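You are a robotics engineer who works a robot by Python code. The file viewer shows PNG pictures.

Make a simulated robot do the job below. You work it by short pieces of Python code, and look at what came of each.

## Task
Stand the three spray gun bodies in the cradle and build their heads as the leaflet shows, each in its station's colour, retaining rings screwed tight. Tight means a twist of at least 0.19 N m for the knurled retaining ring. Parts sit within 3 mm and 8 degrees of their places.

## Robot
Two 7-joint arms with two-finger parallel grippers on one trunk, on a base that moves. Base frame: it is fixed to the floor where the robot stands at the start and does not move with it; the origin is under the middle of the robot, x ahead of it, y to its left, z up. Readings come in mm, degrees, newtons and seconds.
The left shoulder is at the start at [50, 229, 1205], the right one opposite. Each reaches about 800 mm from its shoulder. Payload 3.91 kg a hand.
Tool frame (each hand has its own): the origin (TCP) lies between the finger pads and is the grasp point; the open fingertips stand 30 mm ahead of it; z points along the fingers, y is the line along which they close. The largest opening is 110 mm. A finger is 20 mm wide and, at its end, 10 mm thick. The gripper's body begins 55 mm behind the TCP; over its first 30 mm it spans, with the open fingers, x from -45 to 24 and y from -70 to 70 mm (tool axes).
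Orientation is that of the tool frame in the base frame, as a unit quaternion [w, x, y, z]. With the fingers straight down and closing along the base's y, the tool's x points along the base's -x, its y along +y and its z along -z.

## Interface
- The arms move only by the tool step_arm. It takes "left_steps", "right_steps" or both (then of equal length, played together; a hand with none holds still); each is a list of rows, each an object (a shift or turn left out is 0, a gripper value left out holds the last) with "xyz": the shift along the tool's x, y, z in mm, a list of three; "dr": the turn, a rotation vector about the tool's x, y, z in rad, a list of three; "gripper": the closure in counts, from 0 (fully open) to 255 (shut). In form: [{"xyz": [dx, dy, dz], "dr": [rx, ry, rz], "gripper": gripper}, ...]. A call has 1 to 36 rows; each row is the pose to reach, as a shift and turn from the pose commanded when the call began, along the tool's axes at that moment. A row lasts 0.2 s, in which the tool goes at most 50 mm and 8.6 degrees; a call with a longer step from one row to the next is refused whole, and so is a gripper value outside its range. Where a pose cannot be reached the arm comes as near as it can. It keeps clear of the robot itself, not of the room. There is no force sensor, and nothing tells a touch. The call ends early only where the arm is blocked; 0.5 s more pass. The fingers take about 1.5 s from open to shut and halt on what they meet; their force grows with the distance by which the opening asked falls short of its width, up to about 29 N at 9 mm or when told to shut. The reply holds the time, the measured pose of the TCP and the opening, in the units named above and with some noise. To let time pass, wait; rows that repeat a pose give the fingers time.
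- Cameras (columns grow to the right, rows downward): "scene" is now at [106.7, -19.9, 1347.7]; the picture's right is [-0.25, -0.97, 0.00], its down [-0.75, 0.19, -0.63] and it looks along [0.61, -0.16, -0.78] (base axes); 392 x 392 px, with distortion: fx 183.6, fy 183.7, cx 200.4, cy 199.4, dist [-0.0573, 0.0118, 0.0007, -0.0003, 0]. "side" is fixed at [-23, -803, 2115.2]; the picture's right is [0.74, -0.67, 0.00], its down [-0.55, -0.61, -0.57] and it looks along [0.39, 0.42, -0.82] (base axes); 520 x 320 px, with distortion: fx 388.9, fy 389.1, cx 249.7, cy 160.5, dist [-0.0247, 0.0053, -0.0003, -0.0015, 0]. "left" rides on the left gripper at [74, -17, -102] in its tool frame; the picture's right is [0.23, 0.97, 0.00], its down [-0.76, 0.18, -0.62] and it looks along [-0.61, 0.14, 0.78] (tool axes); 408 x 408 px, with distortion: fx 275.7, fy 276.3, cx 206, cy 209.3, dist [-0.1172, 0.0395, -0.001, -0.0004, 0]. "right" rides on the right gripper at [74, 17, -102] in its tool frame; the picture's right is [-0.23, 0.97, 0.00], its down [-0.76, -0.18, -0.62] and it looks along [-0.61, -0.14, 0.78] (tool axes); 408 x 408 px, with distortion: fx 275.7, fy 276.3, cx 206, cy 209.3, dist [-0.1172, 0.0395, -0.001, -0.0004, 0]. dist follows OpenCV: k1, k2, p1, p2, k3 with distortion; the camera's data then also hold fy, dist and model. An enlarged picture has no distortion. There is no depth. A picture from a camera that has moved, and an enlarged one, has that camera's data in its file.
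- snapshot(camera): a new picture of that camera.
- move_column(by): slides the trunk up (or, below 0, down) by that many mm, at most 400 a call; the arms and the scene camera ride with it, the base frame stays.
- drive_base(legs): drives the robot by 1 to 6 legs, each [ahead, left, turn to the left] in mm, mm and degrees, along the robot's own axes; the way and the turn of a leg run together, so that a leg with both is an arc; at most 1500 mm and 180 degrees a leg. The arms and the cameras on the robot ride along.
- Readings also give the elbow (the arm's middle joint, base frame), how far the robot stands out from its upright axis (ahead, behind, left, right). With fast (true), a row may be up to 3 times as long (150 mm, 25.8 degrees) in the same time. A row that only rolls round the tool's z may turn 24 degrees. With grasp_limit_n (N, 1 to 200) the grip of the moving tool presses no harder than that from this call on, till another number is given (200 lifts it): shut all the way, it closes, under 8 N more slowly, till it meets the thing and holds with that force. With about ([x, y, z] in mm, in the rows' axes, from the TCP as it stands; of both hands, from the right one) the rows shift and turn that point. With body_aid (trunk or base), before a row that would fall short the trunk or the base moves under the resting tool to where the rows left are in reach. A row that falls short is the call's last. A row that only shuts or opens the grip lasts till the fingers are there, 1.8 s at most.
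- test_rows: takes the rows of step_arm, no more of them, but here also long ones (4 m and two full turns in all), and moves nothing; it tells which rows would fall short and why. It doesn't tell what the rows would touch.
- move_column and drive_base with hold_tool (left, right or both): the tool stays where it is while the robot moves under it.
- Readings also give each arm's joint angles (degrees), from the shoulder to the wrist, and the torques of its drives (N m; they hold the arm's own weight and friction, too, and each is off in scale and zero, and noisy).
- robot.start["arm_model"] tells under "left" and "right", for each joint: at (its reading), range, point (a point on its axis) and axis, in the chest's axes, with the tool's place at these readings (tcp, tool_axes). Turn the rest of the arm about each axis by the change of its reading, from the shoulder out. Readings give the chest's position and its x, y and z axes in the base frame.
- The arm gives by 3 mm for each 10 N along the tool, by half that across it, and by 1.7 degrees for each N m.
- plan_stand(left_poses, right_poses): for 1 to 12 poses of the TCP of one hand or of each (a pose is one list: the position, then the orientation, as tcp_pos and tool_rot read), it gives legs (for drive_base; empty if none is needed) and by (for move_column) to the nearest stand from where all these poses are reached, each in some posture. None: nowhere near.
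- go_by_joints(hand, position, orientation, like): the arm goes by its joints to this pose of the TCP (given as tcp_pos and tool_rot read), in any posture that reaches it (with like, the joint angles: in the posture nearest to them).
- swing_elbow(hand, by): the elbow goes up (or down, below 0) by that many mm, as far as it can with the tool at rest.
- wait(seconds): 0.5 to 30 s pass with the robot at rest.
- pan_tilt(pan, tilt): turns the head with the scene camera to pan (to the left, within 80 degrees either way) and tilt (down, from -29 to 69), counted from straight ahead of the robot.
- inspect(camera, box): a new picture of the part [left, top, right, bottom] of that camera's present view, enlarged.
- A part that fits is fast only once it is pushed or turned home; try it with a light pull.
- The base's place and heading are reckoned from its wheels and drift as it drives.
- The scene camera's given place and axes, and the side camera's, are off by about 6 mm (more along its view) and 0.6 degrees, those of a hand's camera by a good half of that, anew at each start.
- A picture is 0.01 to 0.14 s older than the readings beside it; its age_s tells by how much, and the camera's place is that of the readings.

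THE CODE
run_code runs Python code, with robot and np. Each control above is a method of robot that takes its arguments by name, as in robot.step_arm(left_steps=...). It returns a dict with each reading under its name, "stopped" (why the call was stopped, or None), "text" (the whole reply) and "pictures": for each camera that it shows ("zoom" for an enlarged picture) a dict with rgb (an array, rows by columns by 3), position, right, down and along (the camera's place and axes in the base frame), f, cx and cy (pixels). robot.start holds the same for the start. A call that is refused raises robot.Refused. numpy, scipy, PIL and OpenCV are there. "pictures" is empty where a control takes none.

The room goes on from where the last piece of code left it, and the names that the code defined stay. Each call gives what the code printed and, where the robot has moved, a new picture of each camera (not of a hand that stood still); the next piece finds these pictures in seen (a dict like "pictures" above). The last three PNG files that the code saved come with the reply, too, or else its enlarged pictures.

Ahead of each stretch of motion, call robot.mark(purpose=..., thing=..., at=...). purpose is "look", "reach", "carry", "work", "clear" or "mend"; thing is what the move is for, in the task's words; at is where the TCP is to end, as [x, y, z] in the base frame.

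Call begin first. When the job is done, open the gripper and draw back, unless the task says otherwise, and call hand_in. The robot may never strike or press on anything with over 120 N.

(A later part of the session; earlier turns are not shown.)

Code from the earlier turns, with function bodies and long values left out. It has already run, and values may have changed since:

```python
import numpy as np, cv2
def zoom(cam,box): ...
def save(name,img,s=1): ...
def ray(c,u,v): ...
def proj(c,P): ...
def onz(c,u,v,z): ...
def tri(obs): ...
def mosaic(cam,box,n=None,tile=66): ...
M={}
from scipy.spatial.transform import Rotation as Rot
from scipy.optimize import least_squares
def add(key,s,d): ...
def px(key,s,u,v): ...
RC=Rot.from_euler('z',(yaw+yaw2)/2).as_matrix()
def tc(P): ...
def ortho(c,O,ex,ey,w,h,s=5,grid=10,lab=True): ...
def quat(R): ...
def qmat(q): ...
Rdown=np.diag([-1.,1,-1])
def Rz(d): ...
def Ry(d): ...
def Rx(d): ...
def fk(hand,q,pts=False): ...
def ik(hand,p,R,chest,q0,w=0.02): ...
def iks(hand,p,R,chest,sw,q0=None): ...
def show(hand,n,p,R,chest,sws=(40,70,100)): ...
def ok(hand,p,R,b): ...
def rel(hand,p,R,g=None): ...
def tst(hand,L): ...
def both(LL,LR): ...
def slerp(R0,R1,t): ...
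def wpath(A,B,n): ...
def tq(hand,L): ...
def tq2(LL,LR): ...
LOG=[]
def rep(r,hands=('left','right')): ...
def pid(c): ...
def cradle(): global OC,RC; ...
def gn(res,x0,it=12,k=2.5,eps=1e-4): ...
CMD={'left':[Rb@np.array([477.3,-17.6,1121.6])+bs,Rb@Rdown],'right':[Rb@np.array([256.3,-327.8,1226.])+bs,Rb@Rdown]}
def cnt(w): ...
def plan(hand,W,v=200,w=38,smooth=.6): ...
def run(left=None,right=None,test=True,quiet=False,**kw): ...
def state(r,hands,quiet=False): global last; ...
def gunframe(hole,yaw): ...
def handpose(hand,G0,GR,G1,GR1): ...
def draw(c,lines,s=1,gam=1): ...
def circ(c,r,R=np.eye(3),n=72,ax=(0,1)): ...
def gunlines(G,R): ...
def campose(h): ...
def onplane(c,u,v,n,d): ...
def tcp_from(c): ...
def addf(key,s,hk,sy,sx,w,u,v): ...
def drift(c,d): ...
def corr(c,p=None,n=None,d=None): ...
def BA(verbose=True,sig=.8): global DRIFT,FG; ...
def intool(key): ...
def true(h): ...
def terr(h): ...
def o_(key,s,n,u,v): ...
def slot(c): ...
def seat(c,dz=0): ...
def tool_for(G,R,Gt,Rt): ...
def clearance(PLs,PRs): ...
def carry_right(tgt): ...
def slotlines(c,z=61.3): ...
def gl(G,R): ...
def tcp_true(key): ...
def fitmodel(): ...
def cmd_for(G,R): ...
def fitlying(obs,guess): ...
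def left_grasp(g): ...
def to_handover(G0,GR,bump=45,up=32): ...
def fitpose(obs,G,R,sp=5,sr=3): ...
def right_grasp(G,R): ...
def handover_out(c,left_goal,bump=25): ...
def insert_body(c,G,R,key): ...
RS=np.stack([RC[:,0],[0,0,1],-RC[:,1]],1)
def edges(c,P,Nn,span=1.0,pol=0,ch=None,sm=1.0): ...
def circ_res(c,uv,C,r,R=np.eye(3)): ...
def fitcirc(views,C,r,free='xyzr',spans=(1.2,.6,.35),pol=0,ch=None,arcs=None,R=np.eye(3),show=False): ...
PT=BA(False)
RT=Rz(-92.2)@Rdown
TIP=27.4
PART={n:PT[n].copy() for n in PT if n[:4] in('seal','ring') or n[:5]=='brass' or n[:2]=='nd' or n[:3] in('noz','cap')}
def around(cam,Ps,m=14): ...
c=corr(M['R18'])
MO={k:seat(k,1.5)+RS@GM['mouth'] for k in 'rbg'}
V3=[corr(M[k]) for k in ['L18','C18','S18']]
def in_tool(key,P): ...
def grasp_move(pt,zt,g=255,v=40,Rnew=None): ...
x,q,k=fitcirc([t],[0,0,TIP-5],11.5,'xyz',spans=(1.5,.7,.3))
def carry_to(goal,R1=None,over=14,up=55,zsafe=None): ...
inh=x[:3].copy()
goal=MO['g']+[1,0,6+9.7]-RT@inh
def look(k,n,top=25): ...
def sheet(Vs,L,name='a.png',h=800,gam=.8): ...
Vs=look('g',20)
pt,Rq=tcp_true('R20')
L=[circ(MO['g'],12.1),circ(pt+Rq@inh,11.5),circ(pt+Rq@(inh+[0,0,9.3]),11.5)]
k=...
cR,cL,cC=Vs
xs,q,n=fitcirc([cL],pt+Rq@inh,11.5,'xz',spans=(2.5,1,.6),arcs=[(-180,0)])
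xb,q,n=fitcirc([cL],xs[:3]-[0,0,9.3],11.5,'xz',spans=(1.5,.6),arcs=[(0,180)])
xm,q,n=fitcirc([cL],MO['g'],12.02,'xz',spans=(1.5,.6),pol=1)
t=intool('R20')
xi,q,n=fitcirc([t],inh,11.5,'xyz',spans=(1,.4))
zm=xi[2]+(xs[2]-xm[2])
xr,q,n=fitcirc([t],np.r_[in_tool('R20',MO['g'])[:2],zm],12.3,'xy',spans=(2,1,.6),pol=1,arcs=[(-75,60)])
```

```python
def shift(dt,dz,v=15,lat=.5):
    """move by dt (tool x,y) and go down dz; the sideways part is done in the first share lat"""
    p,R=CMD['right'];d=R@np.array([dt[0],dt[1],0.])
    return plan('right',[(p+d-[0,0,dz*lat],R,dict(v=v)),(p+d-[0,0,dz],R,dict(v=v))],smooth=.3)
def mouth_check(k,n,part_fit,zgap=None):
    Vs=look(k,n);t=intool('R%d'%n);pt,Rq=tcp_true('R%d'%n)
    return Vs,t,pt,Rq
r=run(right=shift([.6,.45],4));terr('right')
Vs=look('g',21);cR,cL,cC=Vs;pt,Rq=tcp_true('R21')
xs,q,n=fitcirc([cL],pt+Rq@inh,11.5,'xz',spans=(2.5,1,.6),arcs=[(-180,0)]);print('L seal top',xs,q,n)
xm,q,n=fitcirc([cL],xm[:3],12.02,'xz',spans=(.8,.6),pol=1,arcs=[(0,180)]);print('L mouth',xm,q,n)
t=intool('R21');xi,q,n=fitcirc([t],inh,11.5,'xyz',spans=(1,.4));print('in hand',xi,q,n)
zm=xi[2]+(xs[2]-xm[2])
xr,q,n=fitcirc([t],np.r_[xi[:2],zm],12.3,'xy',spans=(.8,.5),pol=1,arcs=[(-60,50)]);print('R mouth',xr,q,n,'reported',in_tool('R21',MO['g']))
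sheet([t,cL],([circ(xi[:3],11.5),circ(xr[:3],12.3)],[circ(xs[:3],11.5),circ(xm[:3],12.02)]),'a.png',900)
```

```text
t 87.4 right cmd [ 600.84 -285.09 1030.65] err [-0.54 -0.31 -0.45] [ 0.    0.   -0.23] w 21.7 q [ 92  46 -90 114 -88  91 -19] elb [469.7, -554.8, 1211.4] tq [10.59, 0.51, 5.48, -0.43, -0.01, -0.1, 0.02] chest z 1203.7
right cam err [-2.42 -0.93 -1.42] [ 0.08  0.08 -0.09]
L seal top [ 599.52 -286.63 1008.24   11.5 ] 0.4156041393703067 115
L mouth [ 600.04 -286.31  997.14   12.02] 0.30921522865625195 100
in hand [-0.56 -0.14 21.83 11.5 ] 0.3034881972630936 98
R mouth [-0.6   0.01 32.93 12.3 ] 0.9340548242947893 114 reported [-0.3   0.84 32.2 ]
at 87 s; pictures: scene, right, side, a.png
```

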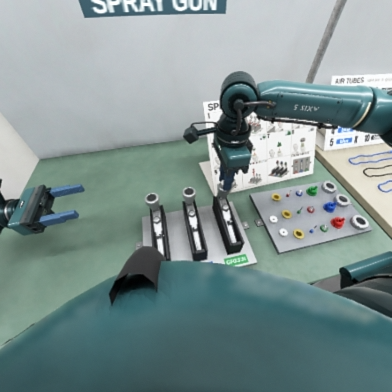

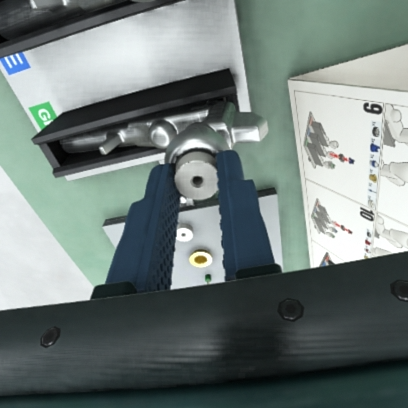

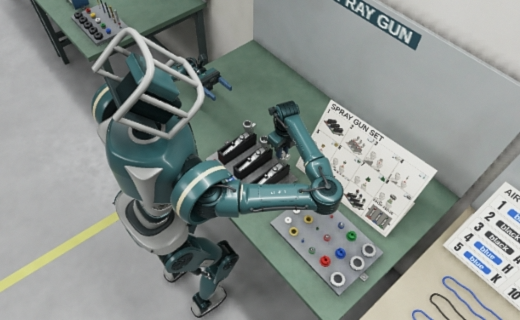

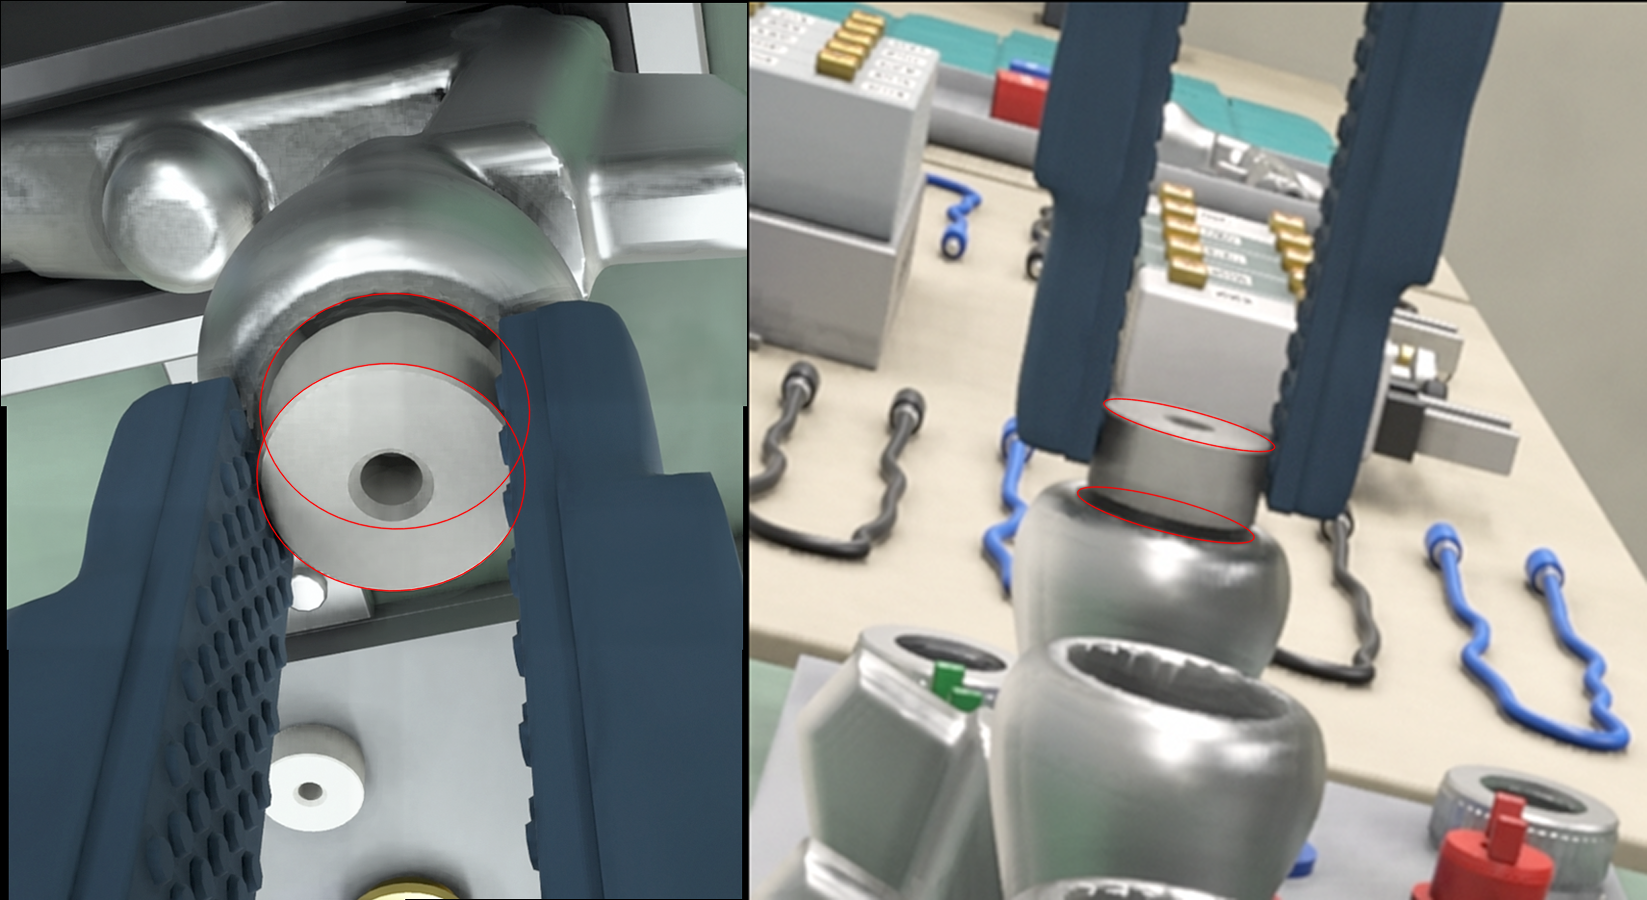

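```python
r=run(right=shift([0,.2],4.8));terr('right')
M['R22']=mosaic('right',[150,120,250,225]);t=intool('R22');xj,q,n=fitcirc([t],inh,11.5,'xyz',spans=(1,.4));print('in hand',xj,q,n)
CMDSEAL={'g':CMD['right'][0].copy()}
if abs(xj[2]-xi[2])<.5:
    p,R=CMD['right'];robot.mark(purpose='clear',thing='white seal',at=[float(v) for v in p])
    run(right=[(p,R,cnt(30))],quiet=True)
    M['R23']=mosaic('right',[150,120,250,225]);M['C23']=around('scene',[MO['g']],15)
    sheet([corr(M['R23']),corr(M['C23'])],[],'a.png',900,.6)
```

```text
t 88.3 right cmd [ 601.04 -285.1  1025.85] err [-0.24 -0.1   3.35] [-0.17 -0.16 -0.07] w 21.7 q [ 92  46 -90 114 -88  91 -20] elb [469.7, -554.8, 1211.4] tq [8.7, 0.3, 3.95, -0.55, -0.02, -0.23, 0.01] chest z 1203.6
right cam err [-0.31 -1.14  3.17] [-0.04 -0.1  -0.09]
in hand [-0.58 -0.1  21.81 11.5 ] 0.3640933162324918 101
at 89 s; pictures: scene, right, side, a.png
```

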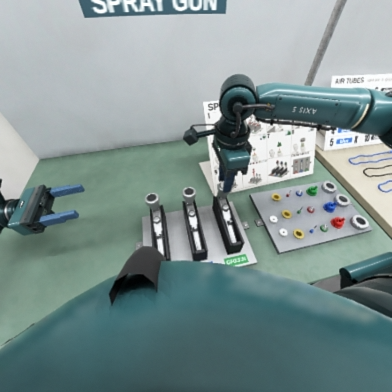

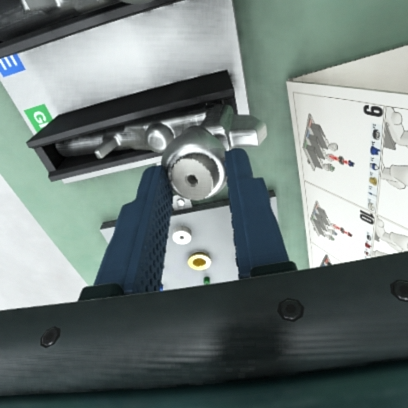

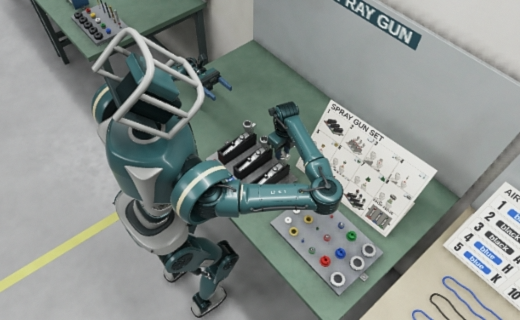

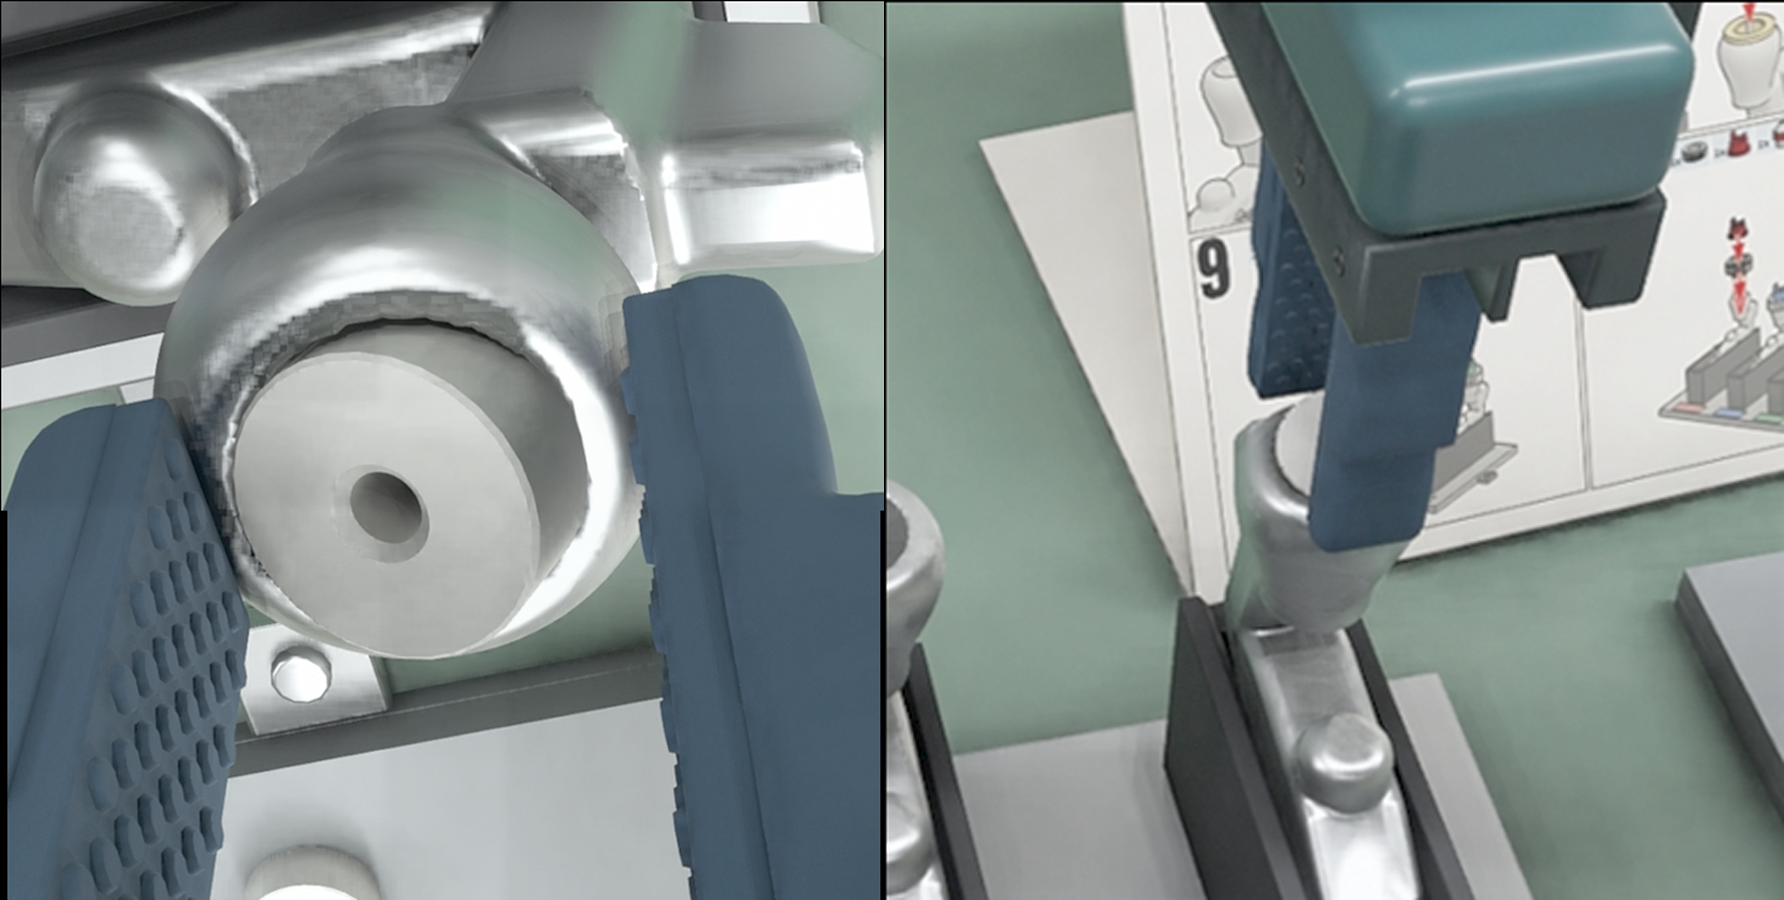

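```python
M['L23']=around('left',[MO['g']],20);M['S23']=around('side',[MO['g']],12);M['L22']=M['L23']
sheet([corr(M['L23']),corr(M['S23'])],[],'a.png',900,.8)
sheet([corr(M['R22']),corr(M['R21'])],[],'b.png',1000,.7)
print(terr('right'),LOG[-1]['right_tcp_pos'],LOG[-1]['right_width'])
```

```text
right cam err [-1.72 -0.44 -0.29] [-0.05  0.   -0.12]
(array([-1.72, -0.44, -0.29]), array([-0.05,  0.  , -0.12])) [600.8, -285.7, 1026.0] 29.7
at 89 s; pictures: b.png
```

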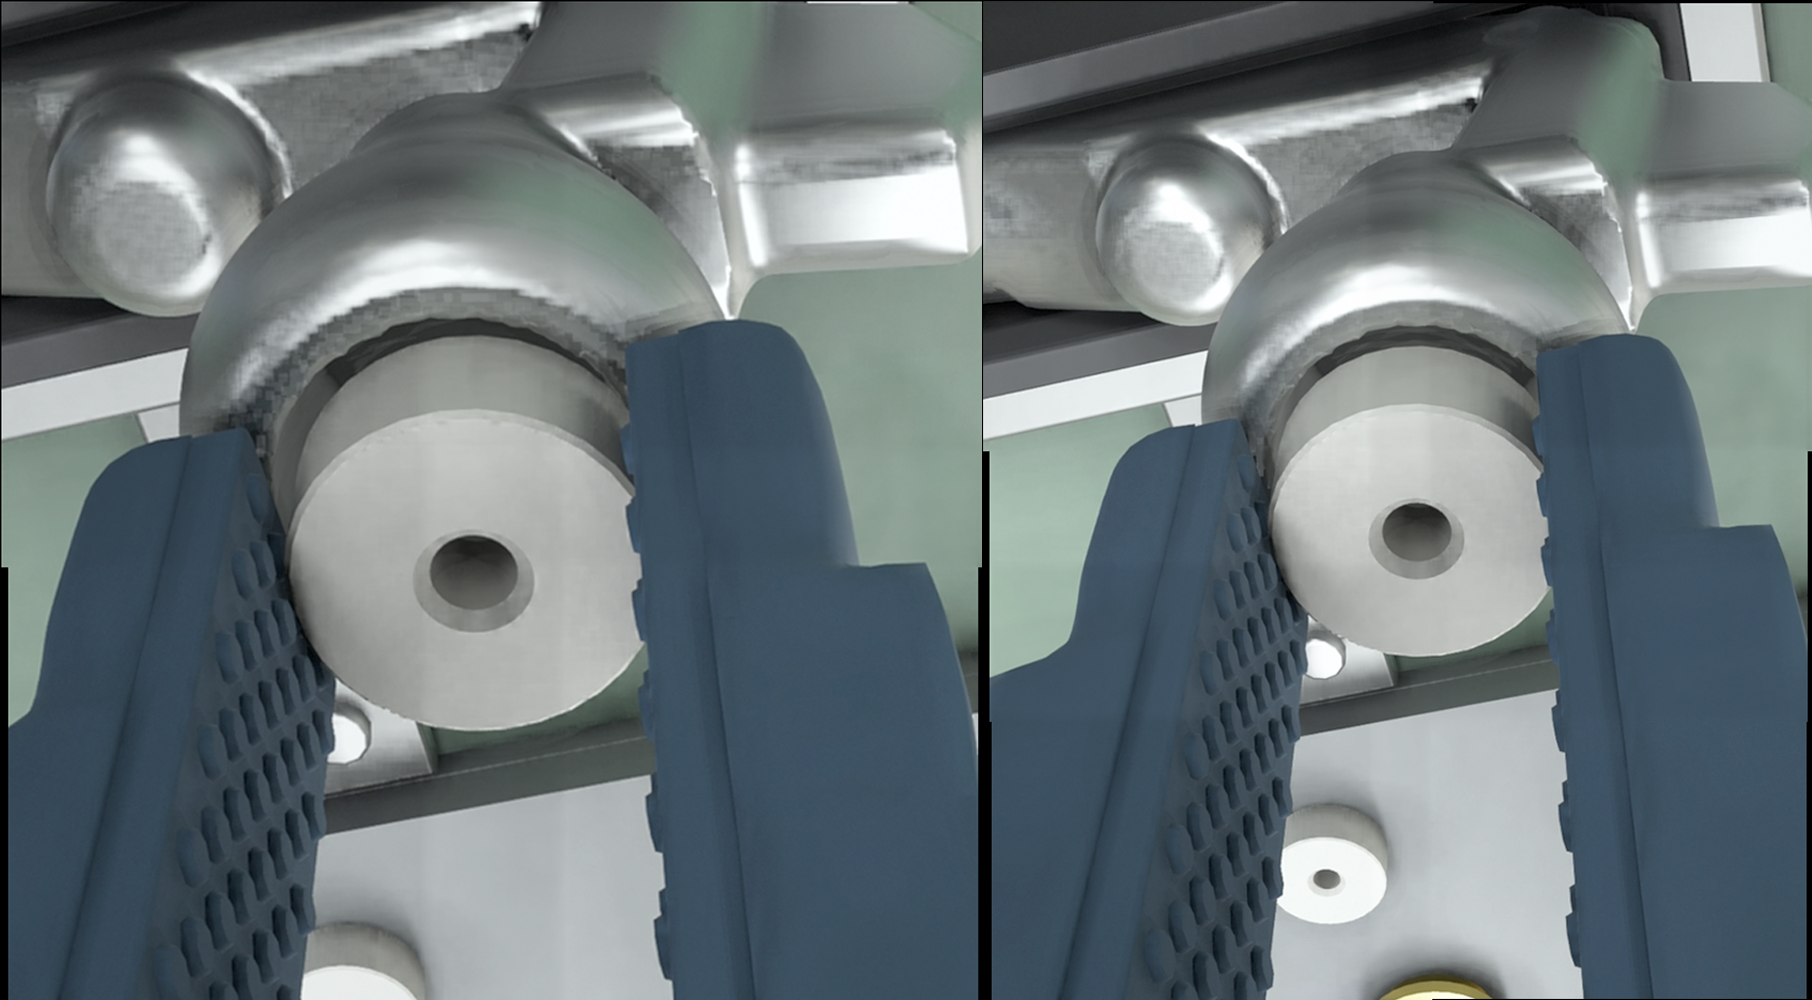

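```python
sheet([corr(M['L23']),corr(M['S23'])],[],'v1.png',900,.8)
t=intool('R23')
def fitcirc5(views,C,r,R0,spans=(1.5,.7,.35),arcs=None,pol=0):
    x=np.r_[C,0,0]
    def Rm(x): return Rot.from_rotvec(np.radians([x[3],x[4],0])).as_matrix()@R0
    for sp_ in spans:
        R=Rm(x);E=[]
        for j,c in enumerate(views):
            a=arcs[j] if arcs and arcs[j] is not None else (0,360)
            tt=np.radians(np.linspace(a[0],a[1],120));Nn=np.outer(np.cos(tt),R[:,0])+np.outer(np.sin(tt),R[:,1])
            E.append(edges(c,x[:3]+r*Nn,Nn,sp_,pol)[0])
        s=least_squares(lambda y:np.concatenate([circ_res(c,e,y[:3],r,Rm(y))/(.6*np.linalg.norm(y[:3]-c['position'])/c['f']+.02) for c,e in zip(views,E)]),x,loss='cauchy');x=s.x
    return x,Rm(x),np.median(np.abs(s.fun))
s_=900/M['R23']['rgb'].shape[0]
pts=np.array([(236,460),(262,385),(350,352),(450,385),(520,475),(540,560),(510,635),(425,659),(320,622),(255,545)])
uv=(pts+.5)/s_-.5
def Rm(x): return Rot.from_rotvec(np.radians([x[3],x[4],0])).as_matrix()
for g in ([0,-2,26,20,10],[0,-2,26,20,-10]):
    s=least_squares(lambda y:circ_res(t,uv,y[:3],11.5,Rm(y)),g);print(s.x,s.cost)
x5,R5,q=fitcirc5([t],s.x[:3],11.5,Rm(s.x),spans=(.6,.35));print(x5,R5[:,2],q)
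xr,q,n=fitcirc([t],[-.5,-.3,28.2],12.3,'xy',spans=(1.5,.8,.5),pol=1,arcs=[(-50,130)]);print('mouth',xr,q)
save('v2.png',draw(t,[circ(x5[:3],11.5,R5),circ(x5[:3]+R5[:,2]*9.3,11.5,R5),circ(xr[:3],12.3)],1.6,.7))
```

```text
[  1.7   -2.42  20.06 -25.38  -7.64] 0.0701989137446701
[  2.1   -1.61  20.39  49.25 -46.68] 0.07196255308621953
[ 0.61 -2.24 23.03 -6.42 -1.88] [-0.65 -0.63  0.43] 0.4179045610953255
mouth [-0.79 -1.35 28.2  12.3 ] 1.1137172711281549
at 89 s; pictures: v2.png
```

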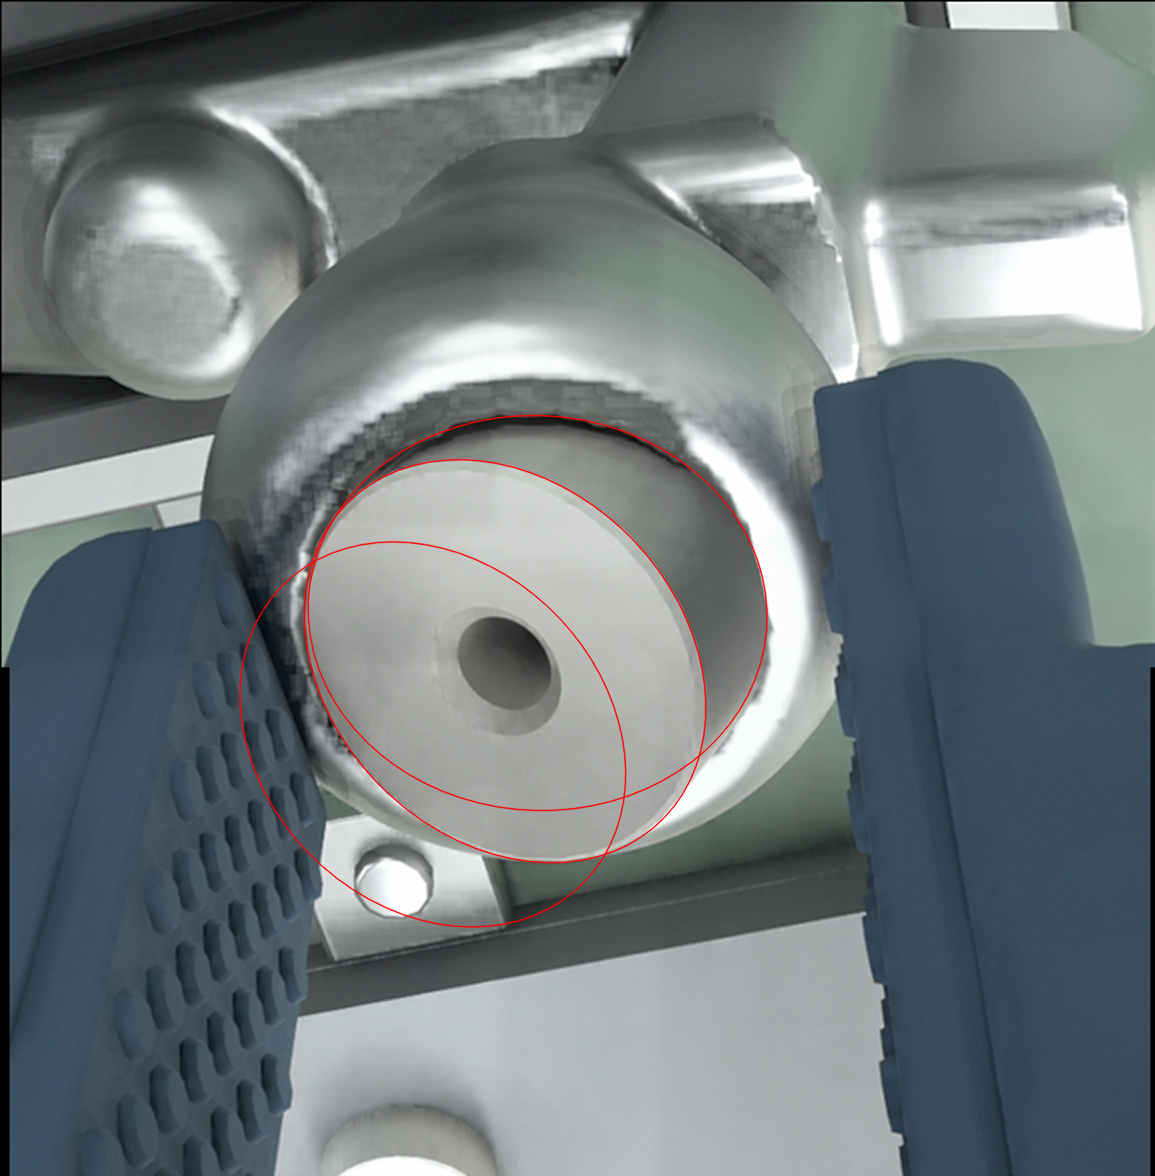

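```python
sheet([corr(M['L23'])],[],'v1.png',1100,.8)
sheet([corr(M['S23'])],[],'v3.png',800,.8)
```

```text
at 89 s; pictures: v1.png, v3.png
```

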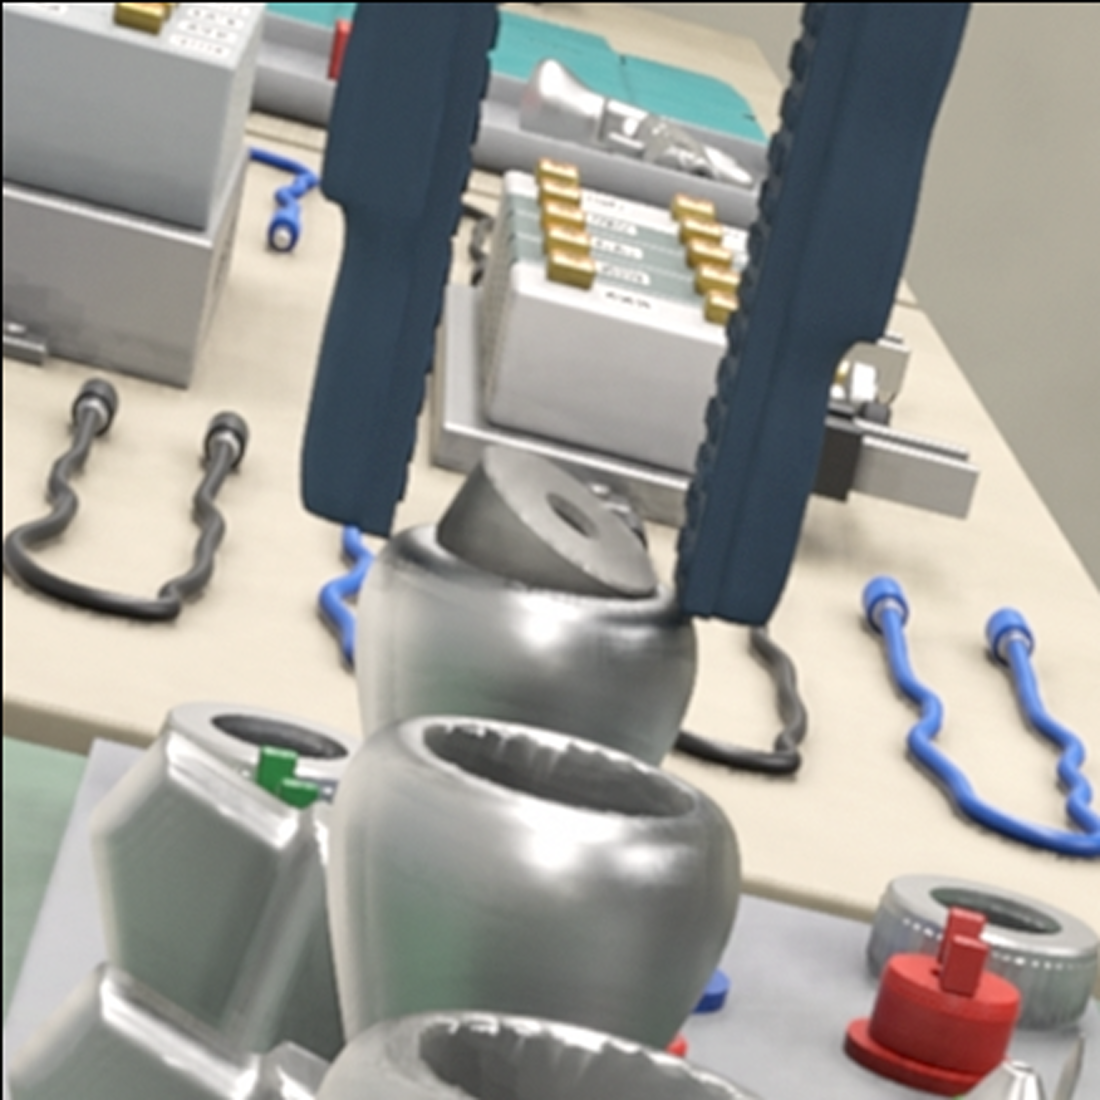

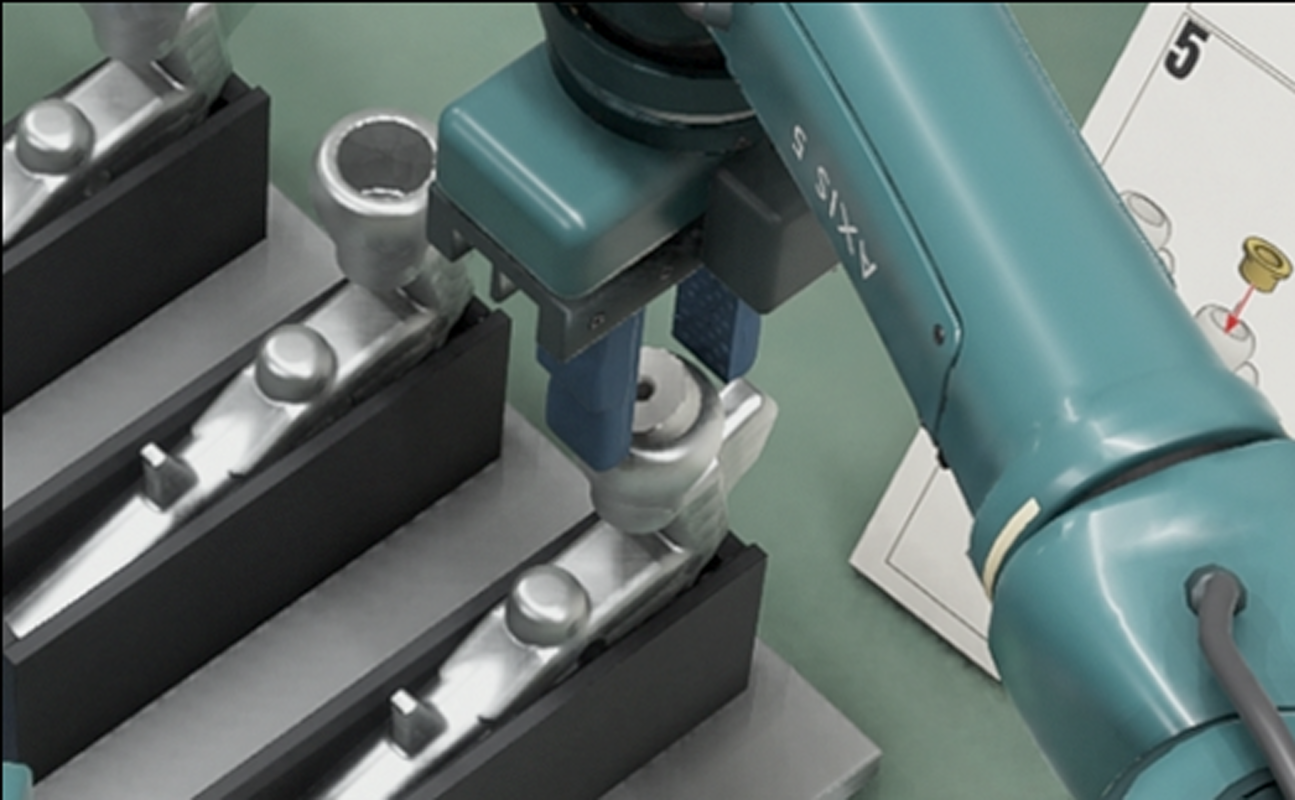

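```python
def track(ca,cb,P,half=5,search=2.5):
    """where the patch around world point P in view a shows up in view b: shift in mm, across the line of sight (right, down), both as seen by a's pose"""
    k=ca['f']/((np.array(P)-ca['position'])@ca['along']);h=int(half*k);s=int(search*k)+2
    ua=proj(ca,P)[0];ia=np.round(ua).astype(int)
    ub=ua+[cb['cx']-ca['cx'],cb['cy']-ca['cy']];ib=np.round(ub).astype(int)
    A=cv2.cvtColor(ca['rgb'],cv2.COLOR_RGB2GRAY)[ia[1]-h:ia[1]+h+1,ia[0]-h:ia[0]+h+1].astype(np.float32)
    B=cv2.cvtColor(cb['rgb'],cv2.COLOR_RGB2GRAY)[ib[1]-h-s:ib[1]+h+s+1,ib[0]-h-s:ib[0]+h+s+1].astype(np.float32)
    Rr=cv2.matchTemplate(B,A,cv2.TM_CCOEFF_NORMED);j,i=np.unravel_index(Rr.argmax(),Rr.shape)
    f=lambda a,b_,c_:.5*(a-c_)/(a-2*b_+c_)
    dx=i-s+(f(*Rr[j,i-1:i+2]) if 0<i<2*s else 0);dy=j-s+(f(*Rr[j-1:j+2,i]) if 0<j<2*s else 0)
    return (np.array([dx,dy])+(ib-ub)-(ia-ua))/k,round(float(Rr.max()),2)
Gg=seat('g',1.5)-RC[:,0]*2
a=corr(M['R21'])
for kb in ['R22','R23']:
    b_=corr(M[kb])
    for nm,P,hf in [('boss',Gg+RS@np.array([-5,18,-4]),4),('hook',Gg+RS@np.array([52,44,0]),3),('lug',PT['sct']+[-3,-6,0],7)]:
        try: print(kb,nm,track(a,b_,P,hf,4))
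        except Exception as e: print(kb,nm,'n/a')
a=corr(M['L21']);b_=corr(M['L23'])
for nm,P,hf in [('green cup far side',MO['g']+[18,0,-9],4),('green cup near side',MO['g']+[-18,0,-9],4),('blue mouth',MO['b'],10)]:
    print(nm,track(a,b_,P,hf,2))
a=corr(M['L20']);b_=corr(M['L21'])
for nm,P,hf in [('green cup far side',MO['g']+[18,0,-9],4),('blue mouth',MO['b'],10)]:
    print('20-21',nm,track(a,b_,P,hf,2))
```

```text
R22 boss (array([-1.64,  0.37]), 0.98)
R22 hook (array([-1.21,  0.39]), 0.99)
R22 lug (array([-0.09,  0.4 ]), 0.92)
R23 boss (array([-2.25,  2.45]), 0.97)
R23 hook (array([-1.4,  2.4]), 0.98)
R23 lug (array([-2.25,  3.13]), 0.78)
green cup far side (array([-0.01,  0.4 ]), 0.98)
green cup near side (array([0.03, 0.2 ]), 1.0)
blue mouth (array([0.14, 0.11]), 0.99)
20-21 green cup far side (array([ 0.02, -0.06]), 1.0)
20-21 blue mouth (array([ 0.03, -0.02]), 1.0)
at 89 s; pictures: none, as the robot has not moved
```

```python
def moved(c,d):
    e={k:v for k,v in c.items()};e['position']=c['position']+np.array(d);return e
cL=corr(M['L23']);cLs=moved(cL,MO['g']-np.array([600.04,MO['g'][1],997.14-.3]))
cR=corr(M['R23']);pt,Rq=tcp_true('R23');dRm=MO['g']-(pt+Rq@xr[:3]);cRs=moved(cR,dRm);print('hand really at',pt+dRm,'cmd',CMD['right'][0])
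def Rm(x): return Rot.from_rotvec(np.radians([x[3],x[4],0])).as_matrix()
sL=1100/M['L23']['rgb'].shape[0]
uvL=(np.array([(484,455),(495,446),(560,462),(625,520),(657,578),(648,595),(590,575),(525,525)])+.5)/sL-.5
s=least_squares(lambda y:np.r_[circ_res(cRs,uv,y[:3],11.5,Rm(y))*3,circ_res(cLs,uvL,y[:3],11.5,Rm(y))],np.r_[MO['g']+[-2,0,6],-8,-25]);print(s.x,s.cost)
def fit5(views,x,r,spans=(.6,.35)):
    x=np.array(x,float);RR=lambda y:Rot.from_rotvec(np.radians([y[3],y[4],0])).as_matrix()
    for sp_ in spans:
        R=RR(x);tt=np.radians(np.linspace(0,360,120));Nn=np.outer(np.cos(tt),R[:,0])+np.outer(np.sin(tt),R[:,1])
        E=[edges(c,x[:3]+r*Nn,Nn,sp_)[0] for c in views]
        s=least_squares(lambda y:np.concatenate([circ_res(c,e,y[:3],r,RR(y))/(.6*np.linalg.norm(y[:3]-c['position'])/c['f']+.02) for c,e in zip(views,E)]),x,loss='cauchy');x=s.x
    return x,RR(x),np.median(np.abs(s.fun))
x5,R5,q=fit5([cRs,cLs],s.x,11.5);ax=R5[:,2];print(x5,x5[:3]-MO['g'],ax,'tilt',np.degrees(np.arccos(ax[2])),'azimuth',np.degrees(np.arctan2(ax[1],ax[0])),q)
L=[circ(x5[:3],11.5,R5),circ(x5[:3]-ax*9.6,11.5,R5),circ(MO['g'],12.25)]
sheet([cRs,cLs],L,'a.png',900)
```

```text
hand really at [ 600.59 -285.55 1025.23] cmd [ 601.04 -285.1  1025.85]
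[ 597.69 -285.23 1002.69  -10.48  -23.03] 2.499052303280254
[ 597.63 -285.15 1002.69  -10.52  -21.47] [-1.58  1.16  5.66] [-0.36  0.18  0.91] tilt 23.902351652694392 azimuth 153.9004406912059 0.4576221004431412
at 89 s; pictures: a.png
```

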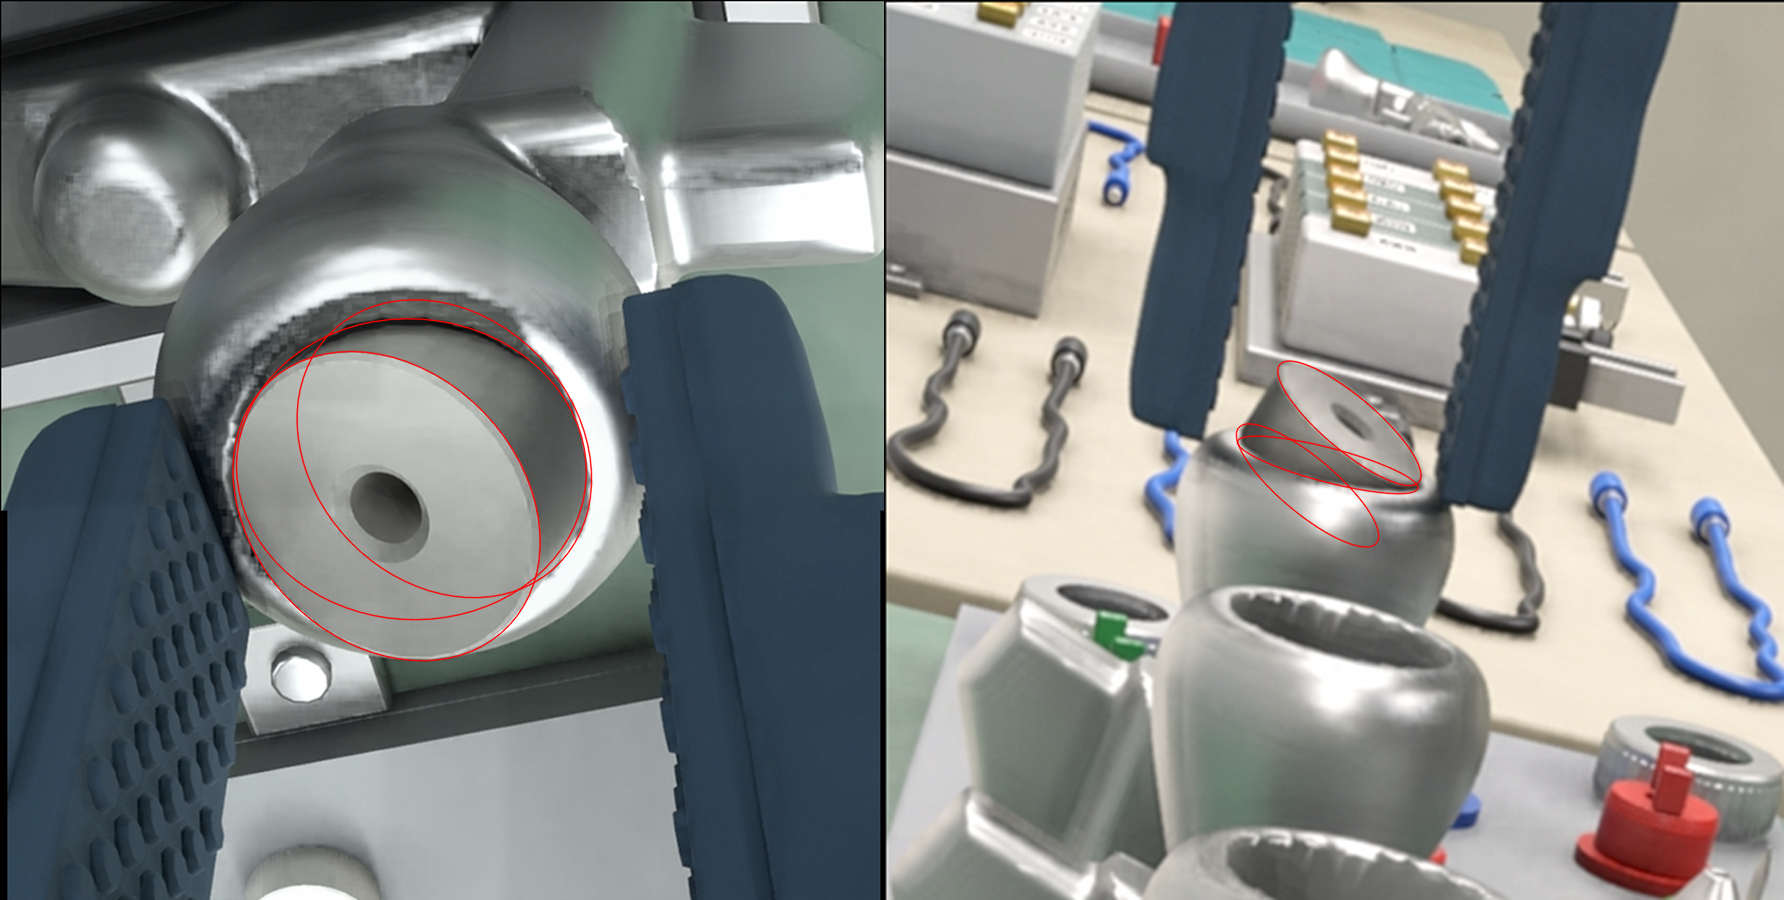

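```python
u=np.array([-ax[0],-ax[1],0]);u/=np.linalg.norm(u);kx=np.cross([0,0,1.],u)   # turning about kx by + leans the top toward u
def lean(d): return Rot.from_rotvec(kx*np.radians(d)).as_matrix()
yw=np.degrees(np.arctan2(u[1],u[0]))-180
Rgr=lean(-5)@Rz(yw)@Rdown;print(yw,Rgr[:,0],Rgr[:,2])
top=x5[:3].copy()
# point of the seal's axis that the fingertips' edge is to pass: 2 mm above the mouth
q_tip=top-ax*(top[2]-MO['g'][2]-2.0)/ax[2]
pgr=q_tip-Rgr@np.array([4.5,0,TIP])
dp=CMD['right'][0]-(pt+dRm)
robot.mark(purpose='mend',thing='white seal',at=[float(v) for v in pgr])
p,R=CMD['right']
P=plan('right',[(p+[0,0,4],R,dict(v=30,g=cnt(36))),(pgr+dp+[0,0,4],Rgr)],w=40,smooth=.4)
r=run(right=P);terr('right')
Vs=look('g',24);cR,cL,cC=Vs
Ls=[circ(x5[:3],11.5,R5),circ(MO['g'],12.25)]
sheet([cR,cL],Ls,'a.png',900)
```

```text
-206.09955930879414 [ 0.89 -0.44  0.09] [ 0.08 -0.04 -1.  ]
t 92.6 right cmd [ 593.37 -282.39 1030.55] err [ 0.53 -0.11  1.35] [-0.04  0.42  0.05] w 36.2 q [ 93  45 -90 118 -92  91  99] elb [472.1, -558.0, 1218.0] tq [10.64, 1.15, 5.48, -0.69, 0.04, 0.03, 0.04] chest z 1204.7
right cam err [-0.49 -0.82 -0.64] [-0.05  0.25 -0.12]
at 93 s; pictures: scene, right, side, a.png
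```

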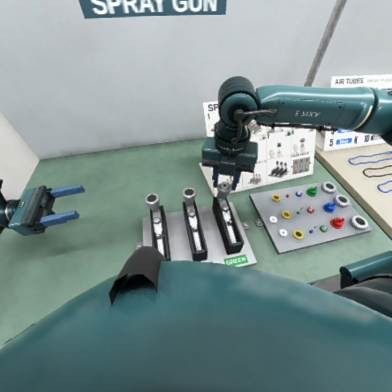

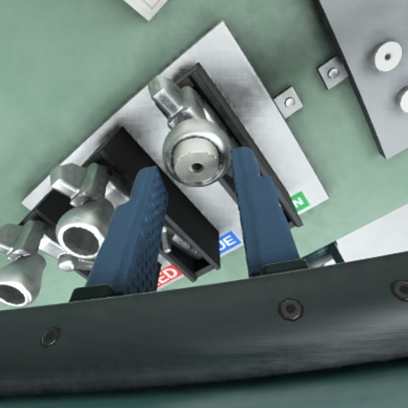

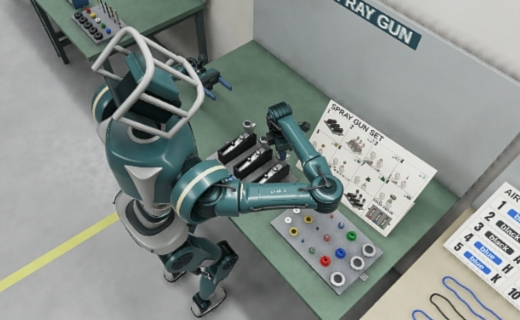

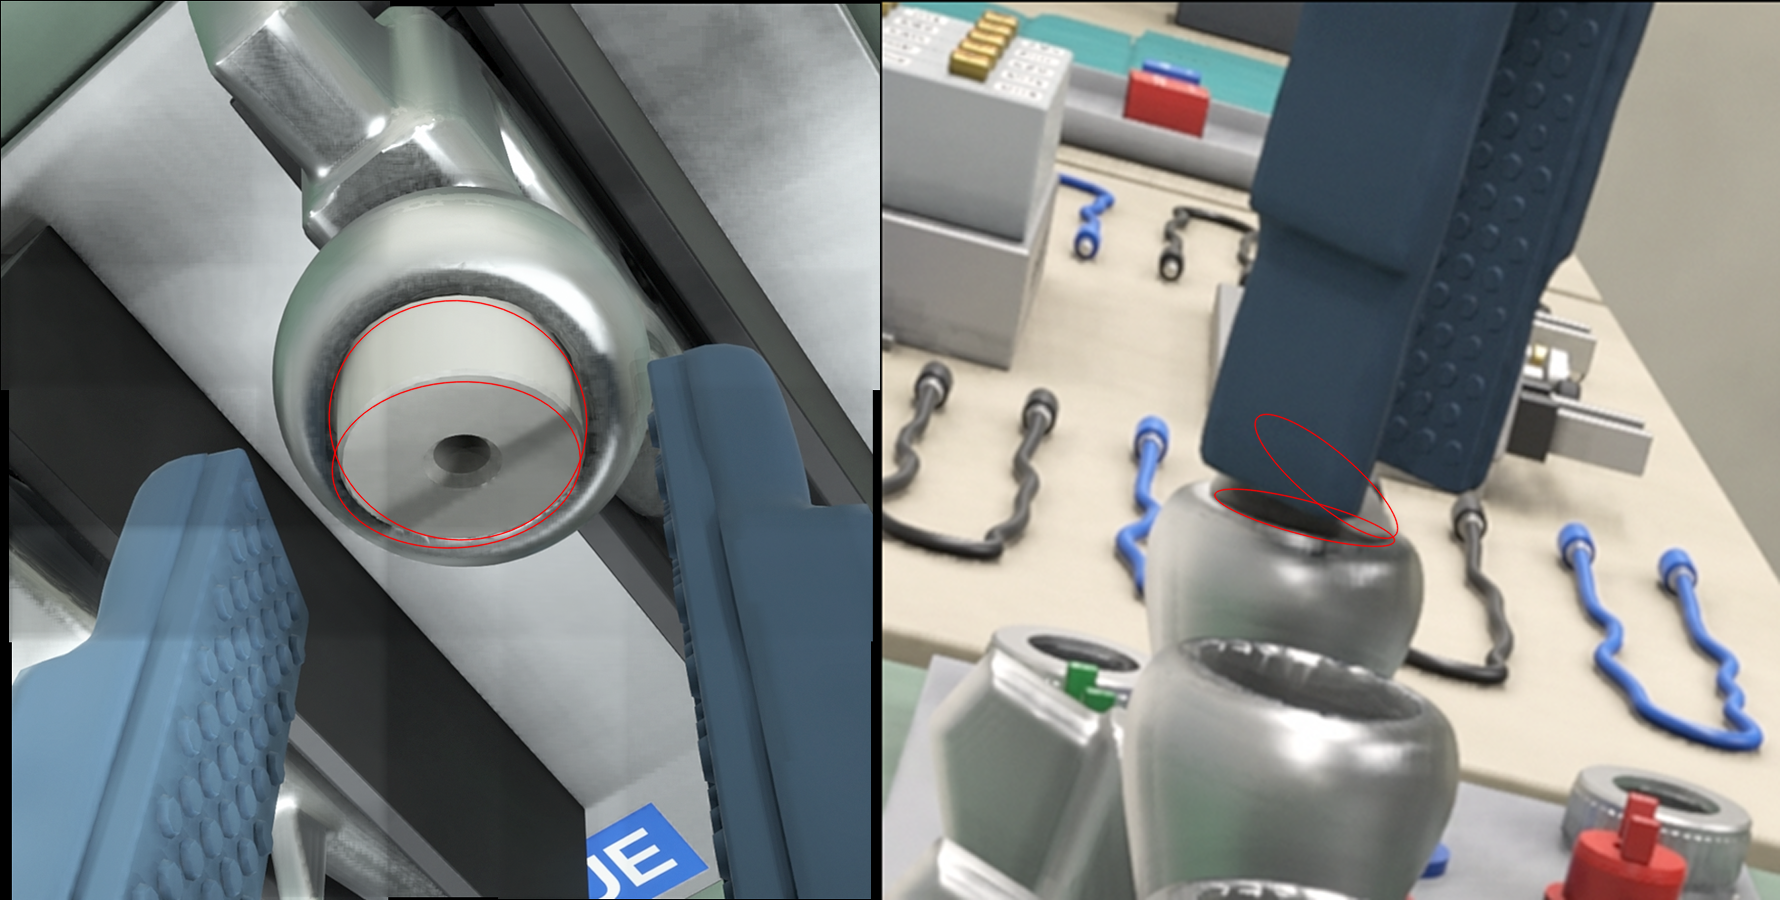

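```python
xq,q,n=fitcirc([cR],top,11.5,'xyz',spans=(1.2,.6,.3),R=R5);print('seal as seen',xq[:3]-top,q,n)
pt,Rq=tcp_true('R24');ptrue=pt+(top-xq[:3]);print('hand',ptrue,'cmd',CMD['right'][0],'want',pgr)
def fingerlines(p,R,w):
    L=[]
    for sy in(-1,1):
        y0=sy*(w/2+1);y1=sy*(w/2+10.5)
        L.append([p+R@np.array(v) for v in [(-9.8,y0,5),(-9.8,y0,TIP),(9.8,y0,TIP),(9.8,y0,5)]]);L.append([p+R@np.array(v) for v in [(-9.8,y0,TIP),(-9.8,y1-sy*2,TIP),(9.8,y1-sy*2,TIP),(9.8,y0,TIP)]])
    return L
xm,q,n=fitcirc([cL],MO['g']+[.8,0,0],12.02,'xz',spans=(.8,.6),pol=1,arcs=[(0,180)]);print(xm)
cLs=moved(cL,MO['g']-np.array([600.04,MO['g'][1],997.0]))
save('a.png',draw(cLs,fingerlines(ptrue,Rq,36.2)+[circ(MO['g'],12.1)],3,.8))
save('b.png',draw(moved(cR,top-xq[:3]),[circ(top,11.5,R5),circ(MO['g'],12.25)],2,.8)[400:1500,500:1700])
```

```text
seal as seen [-1.16  0.51 -4.36] 0.5995728123875633 115
hand [ 594.04 -283.72 1034.28] cmd [ 593.37 -282.39 1030.55] want [ 592.92 -282.84 1025.93]
[ 599.87 -286.31  997.1    12.02]
at 93 s; pictures: a.png, b.png
```

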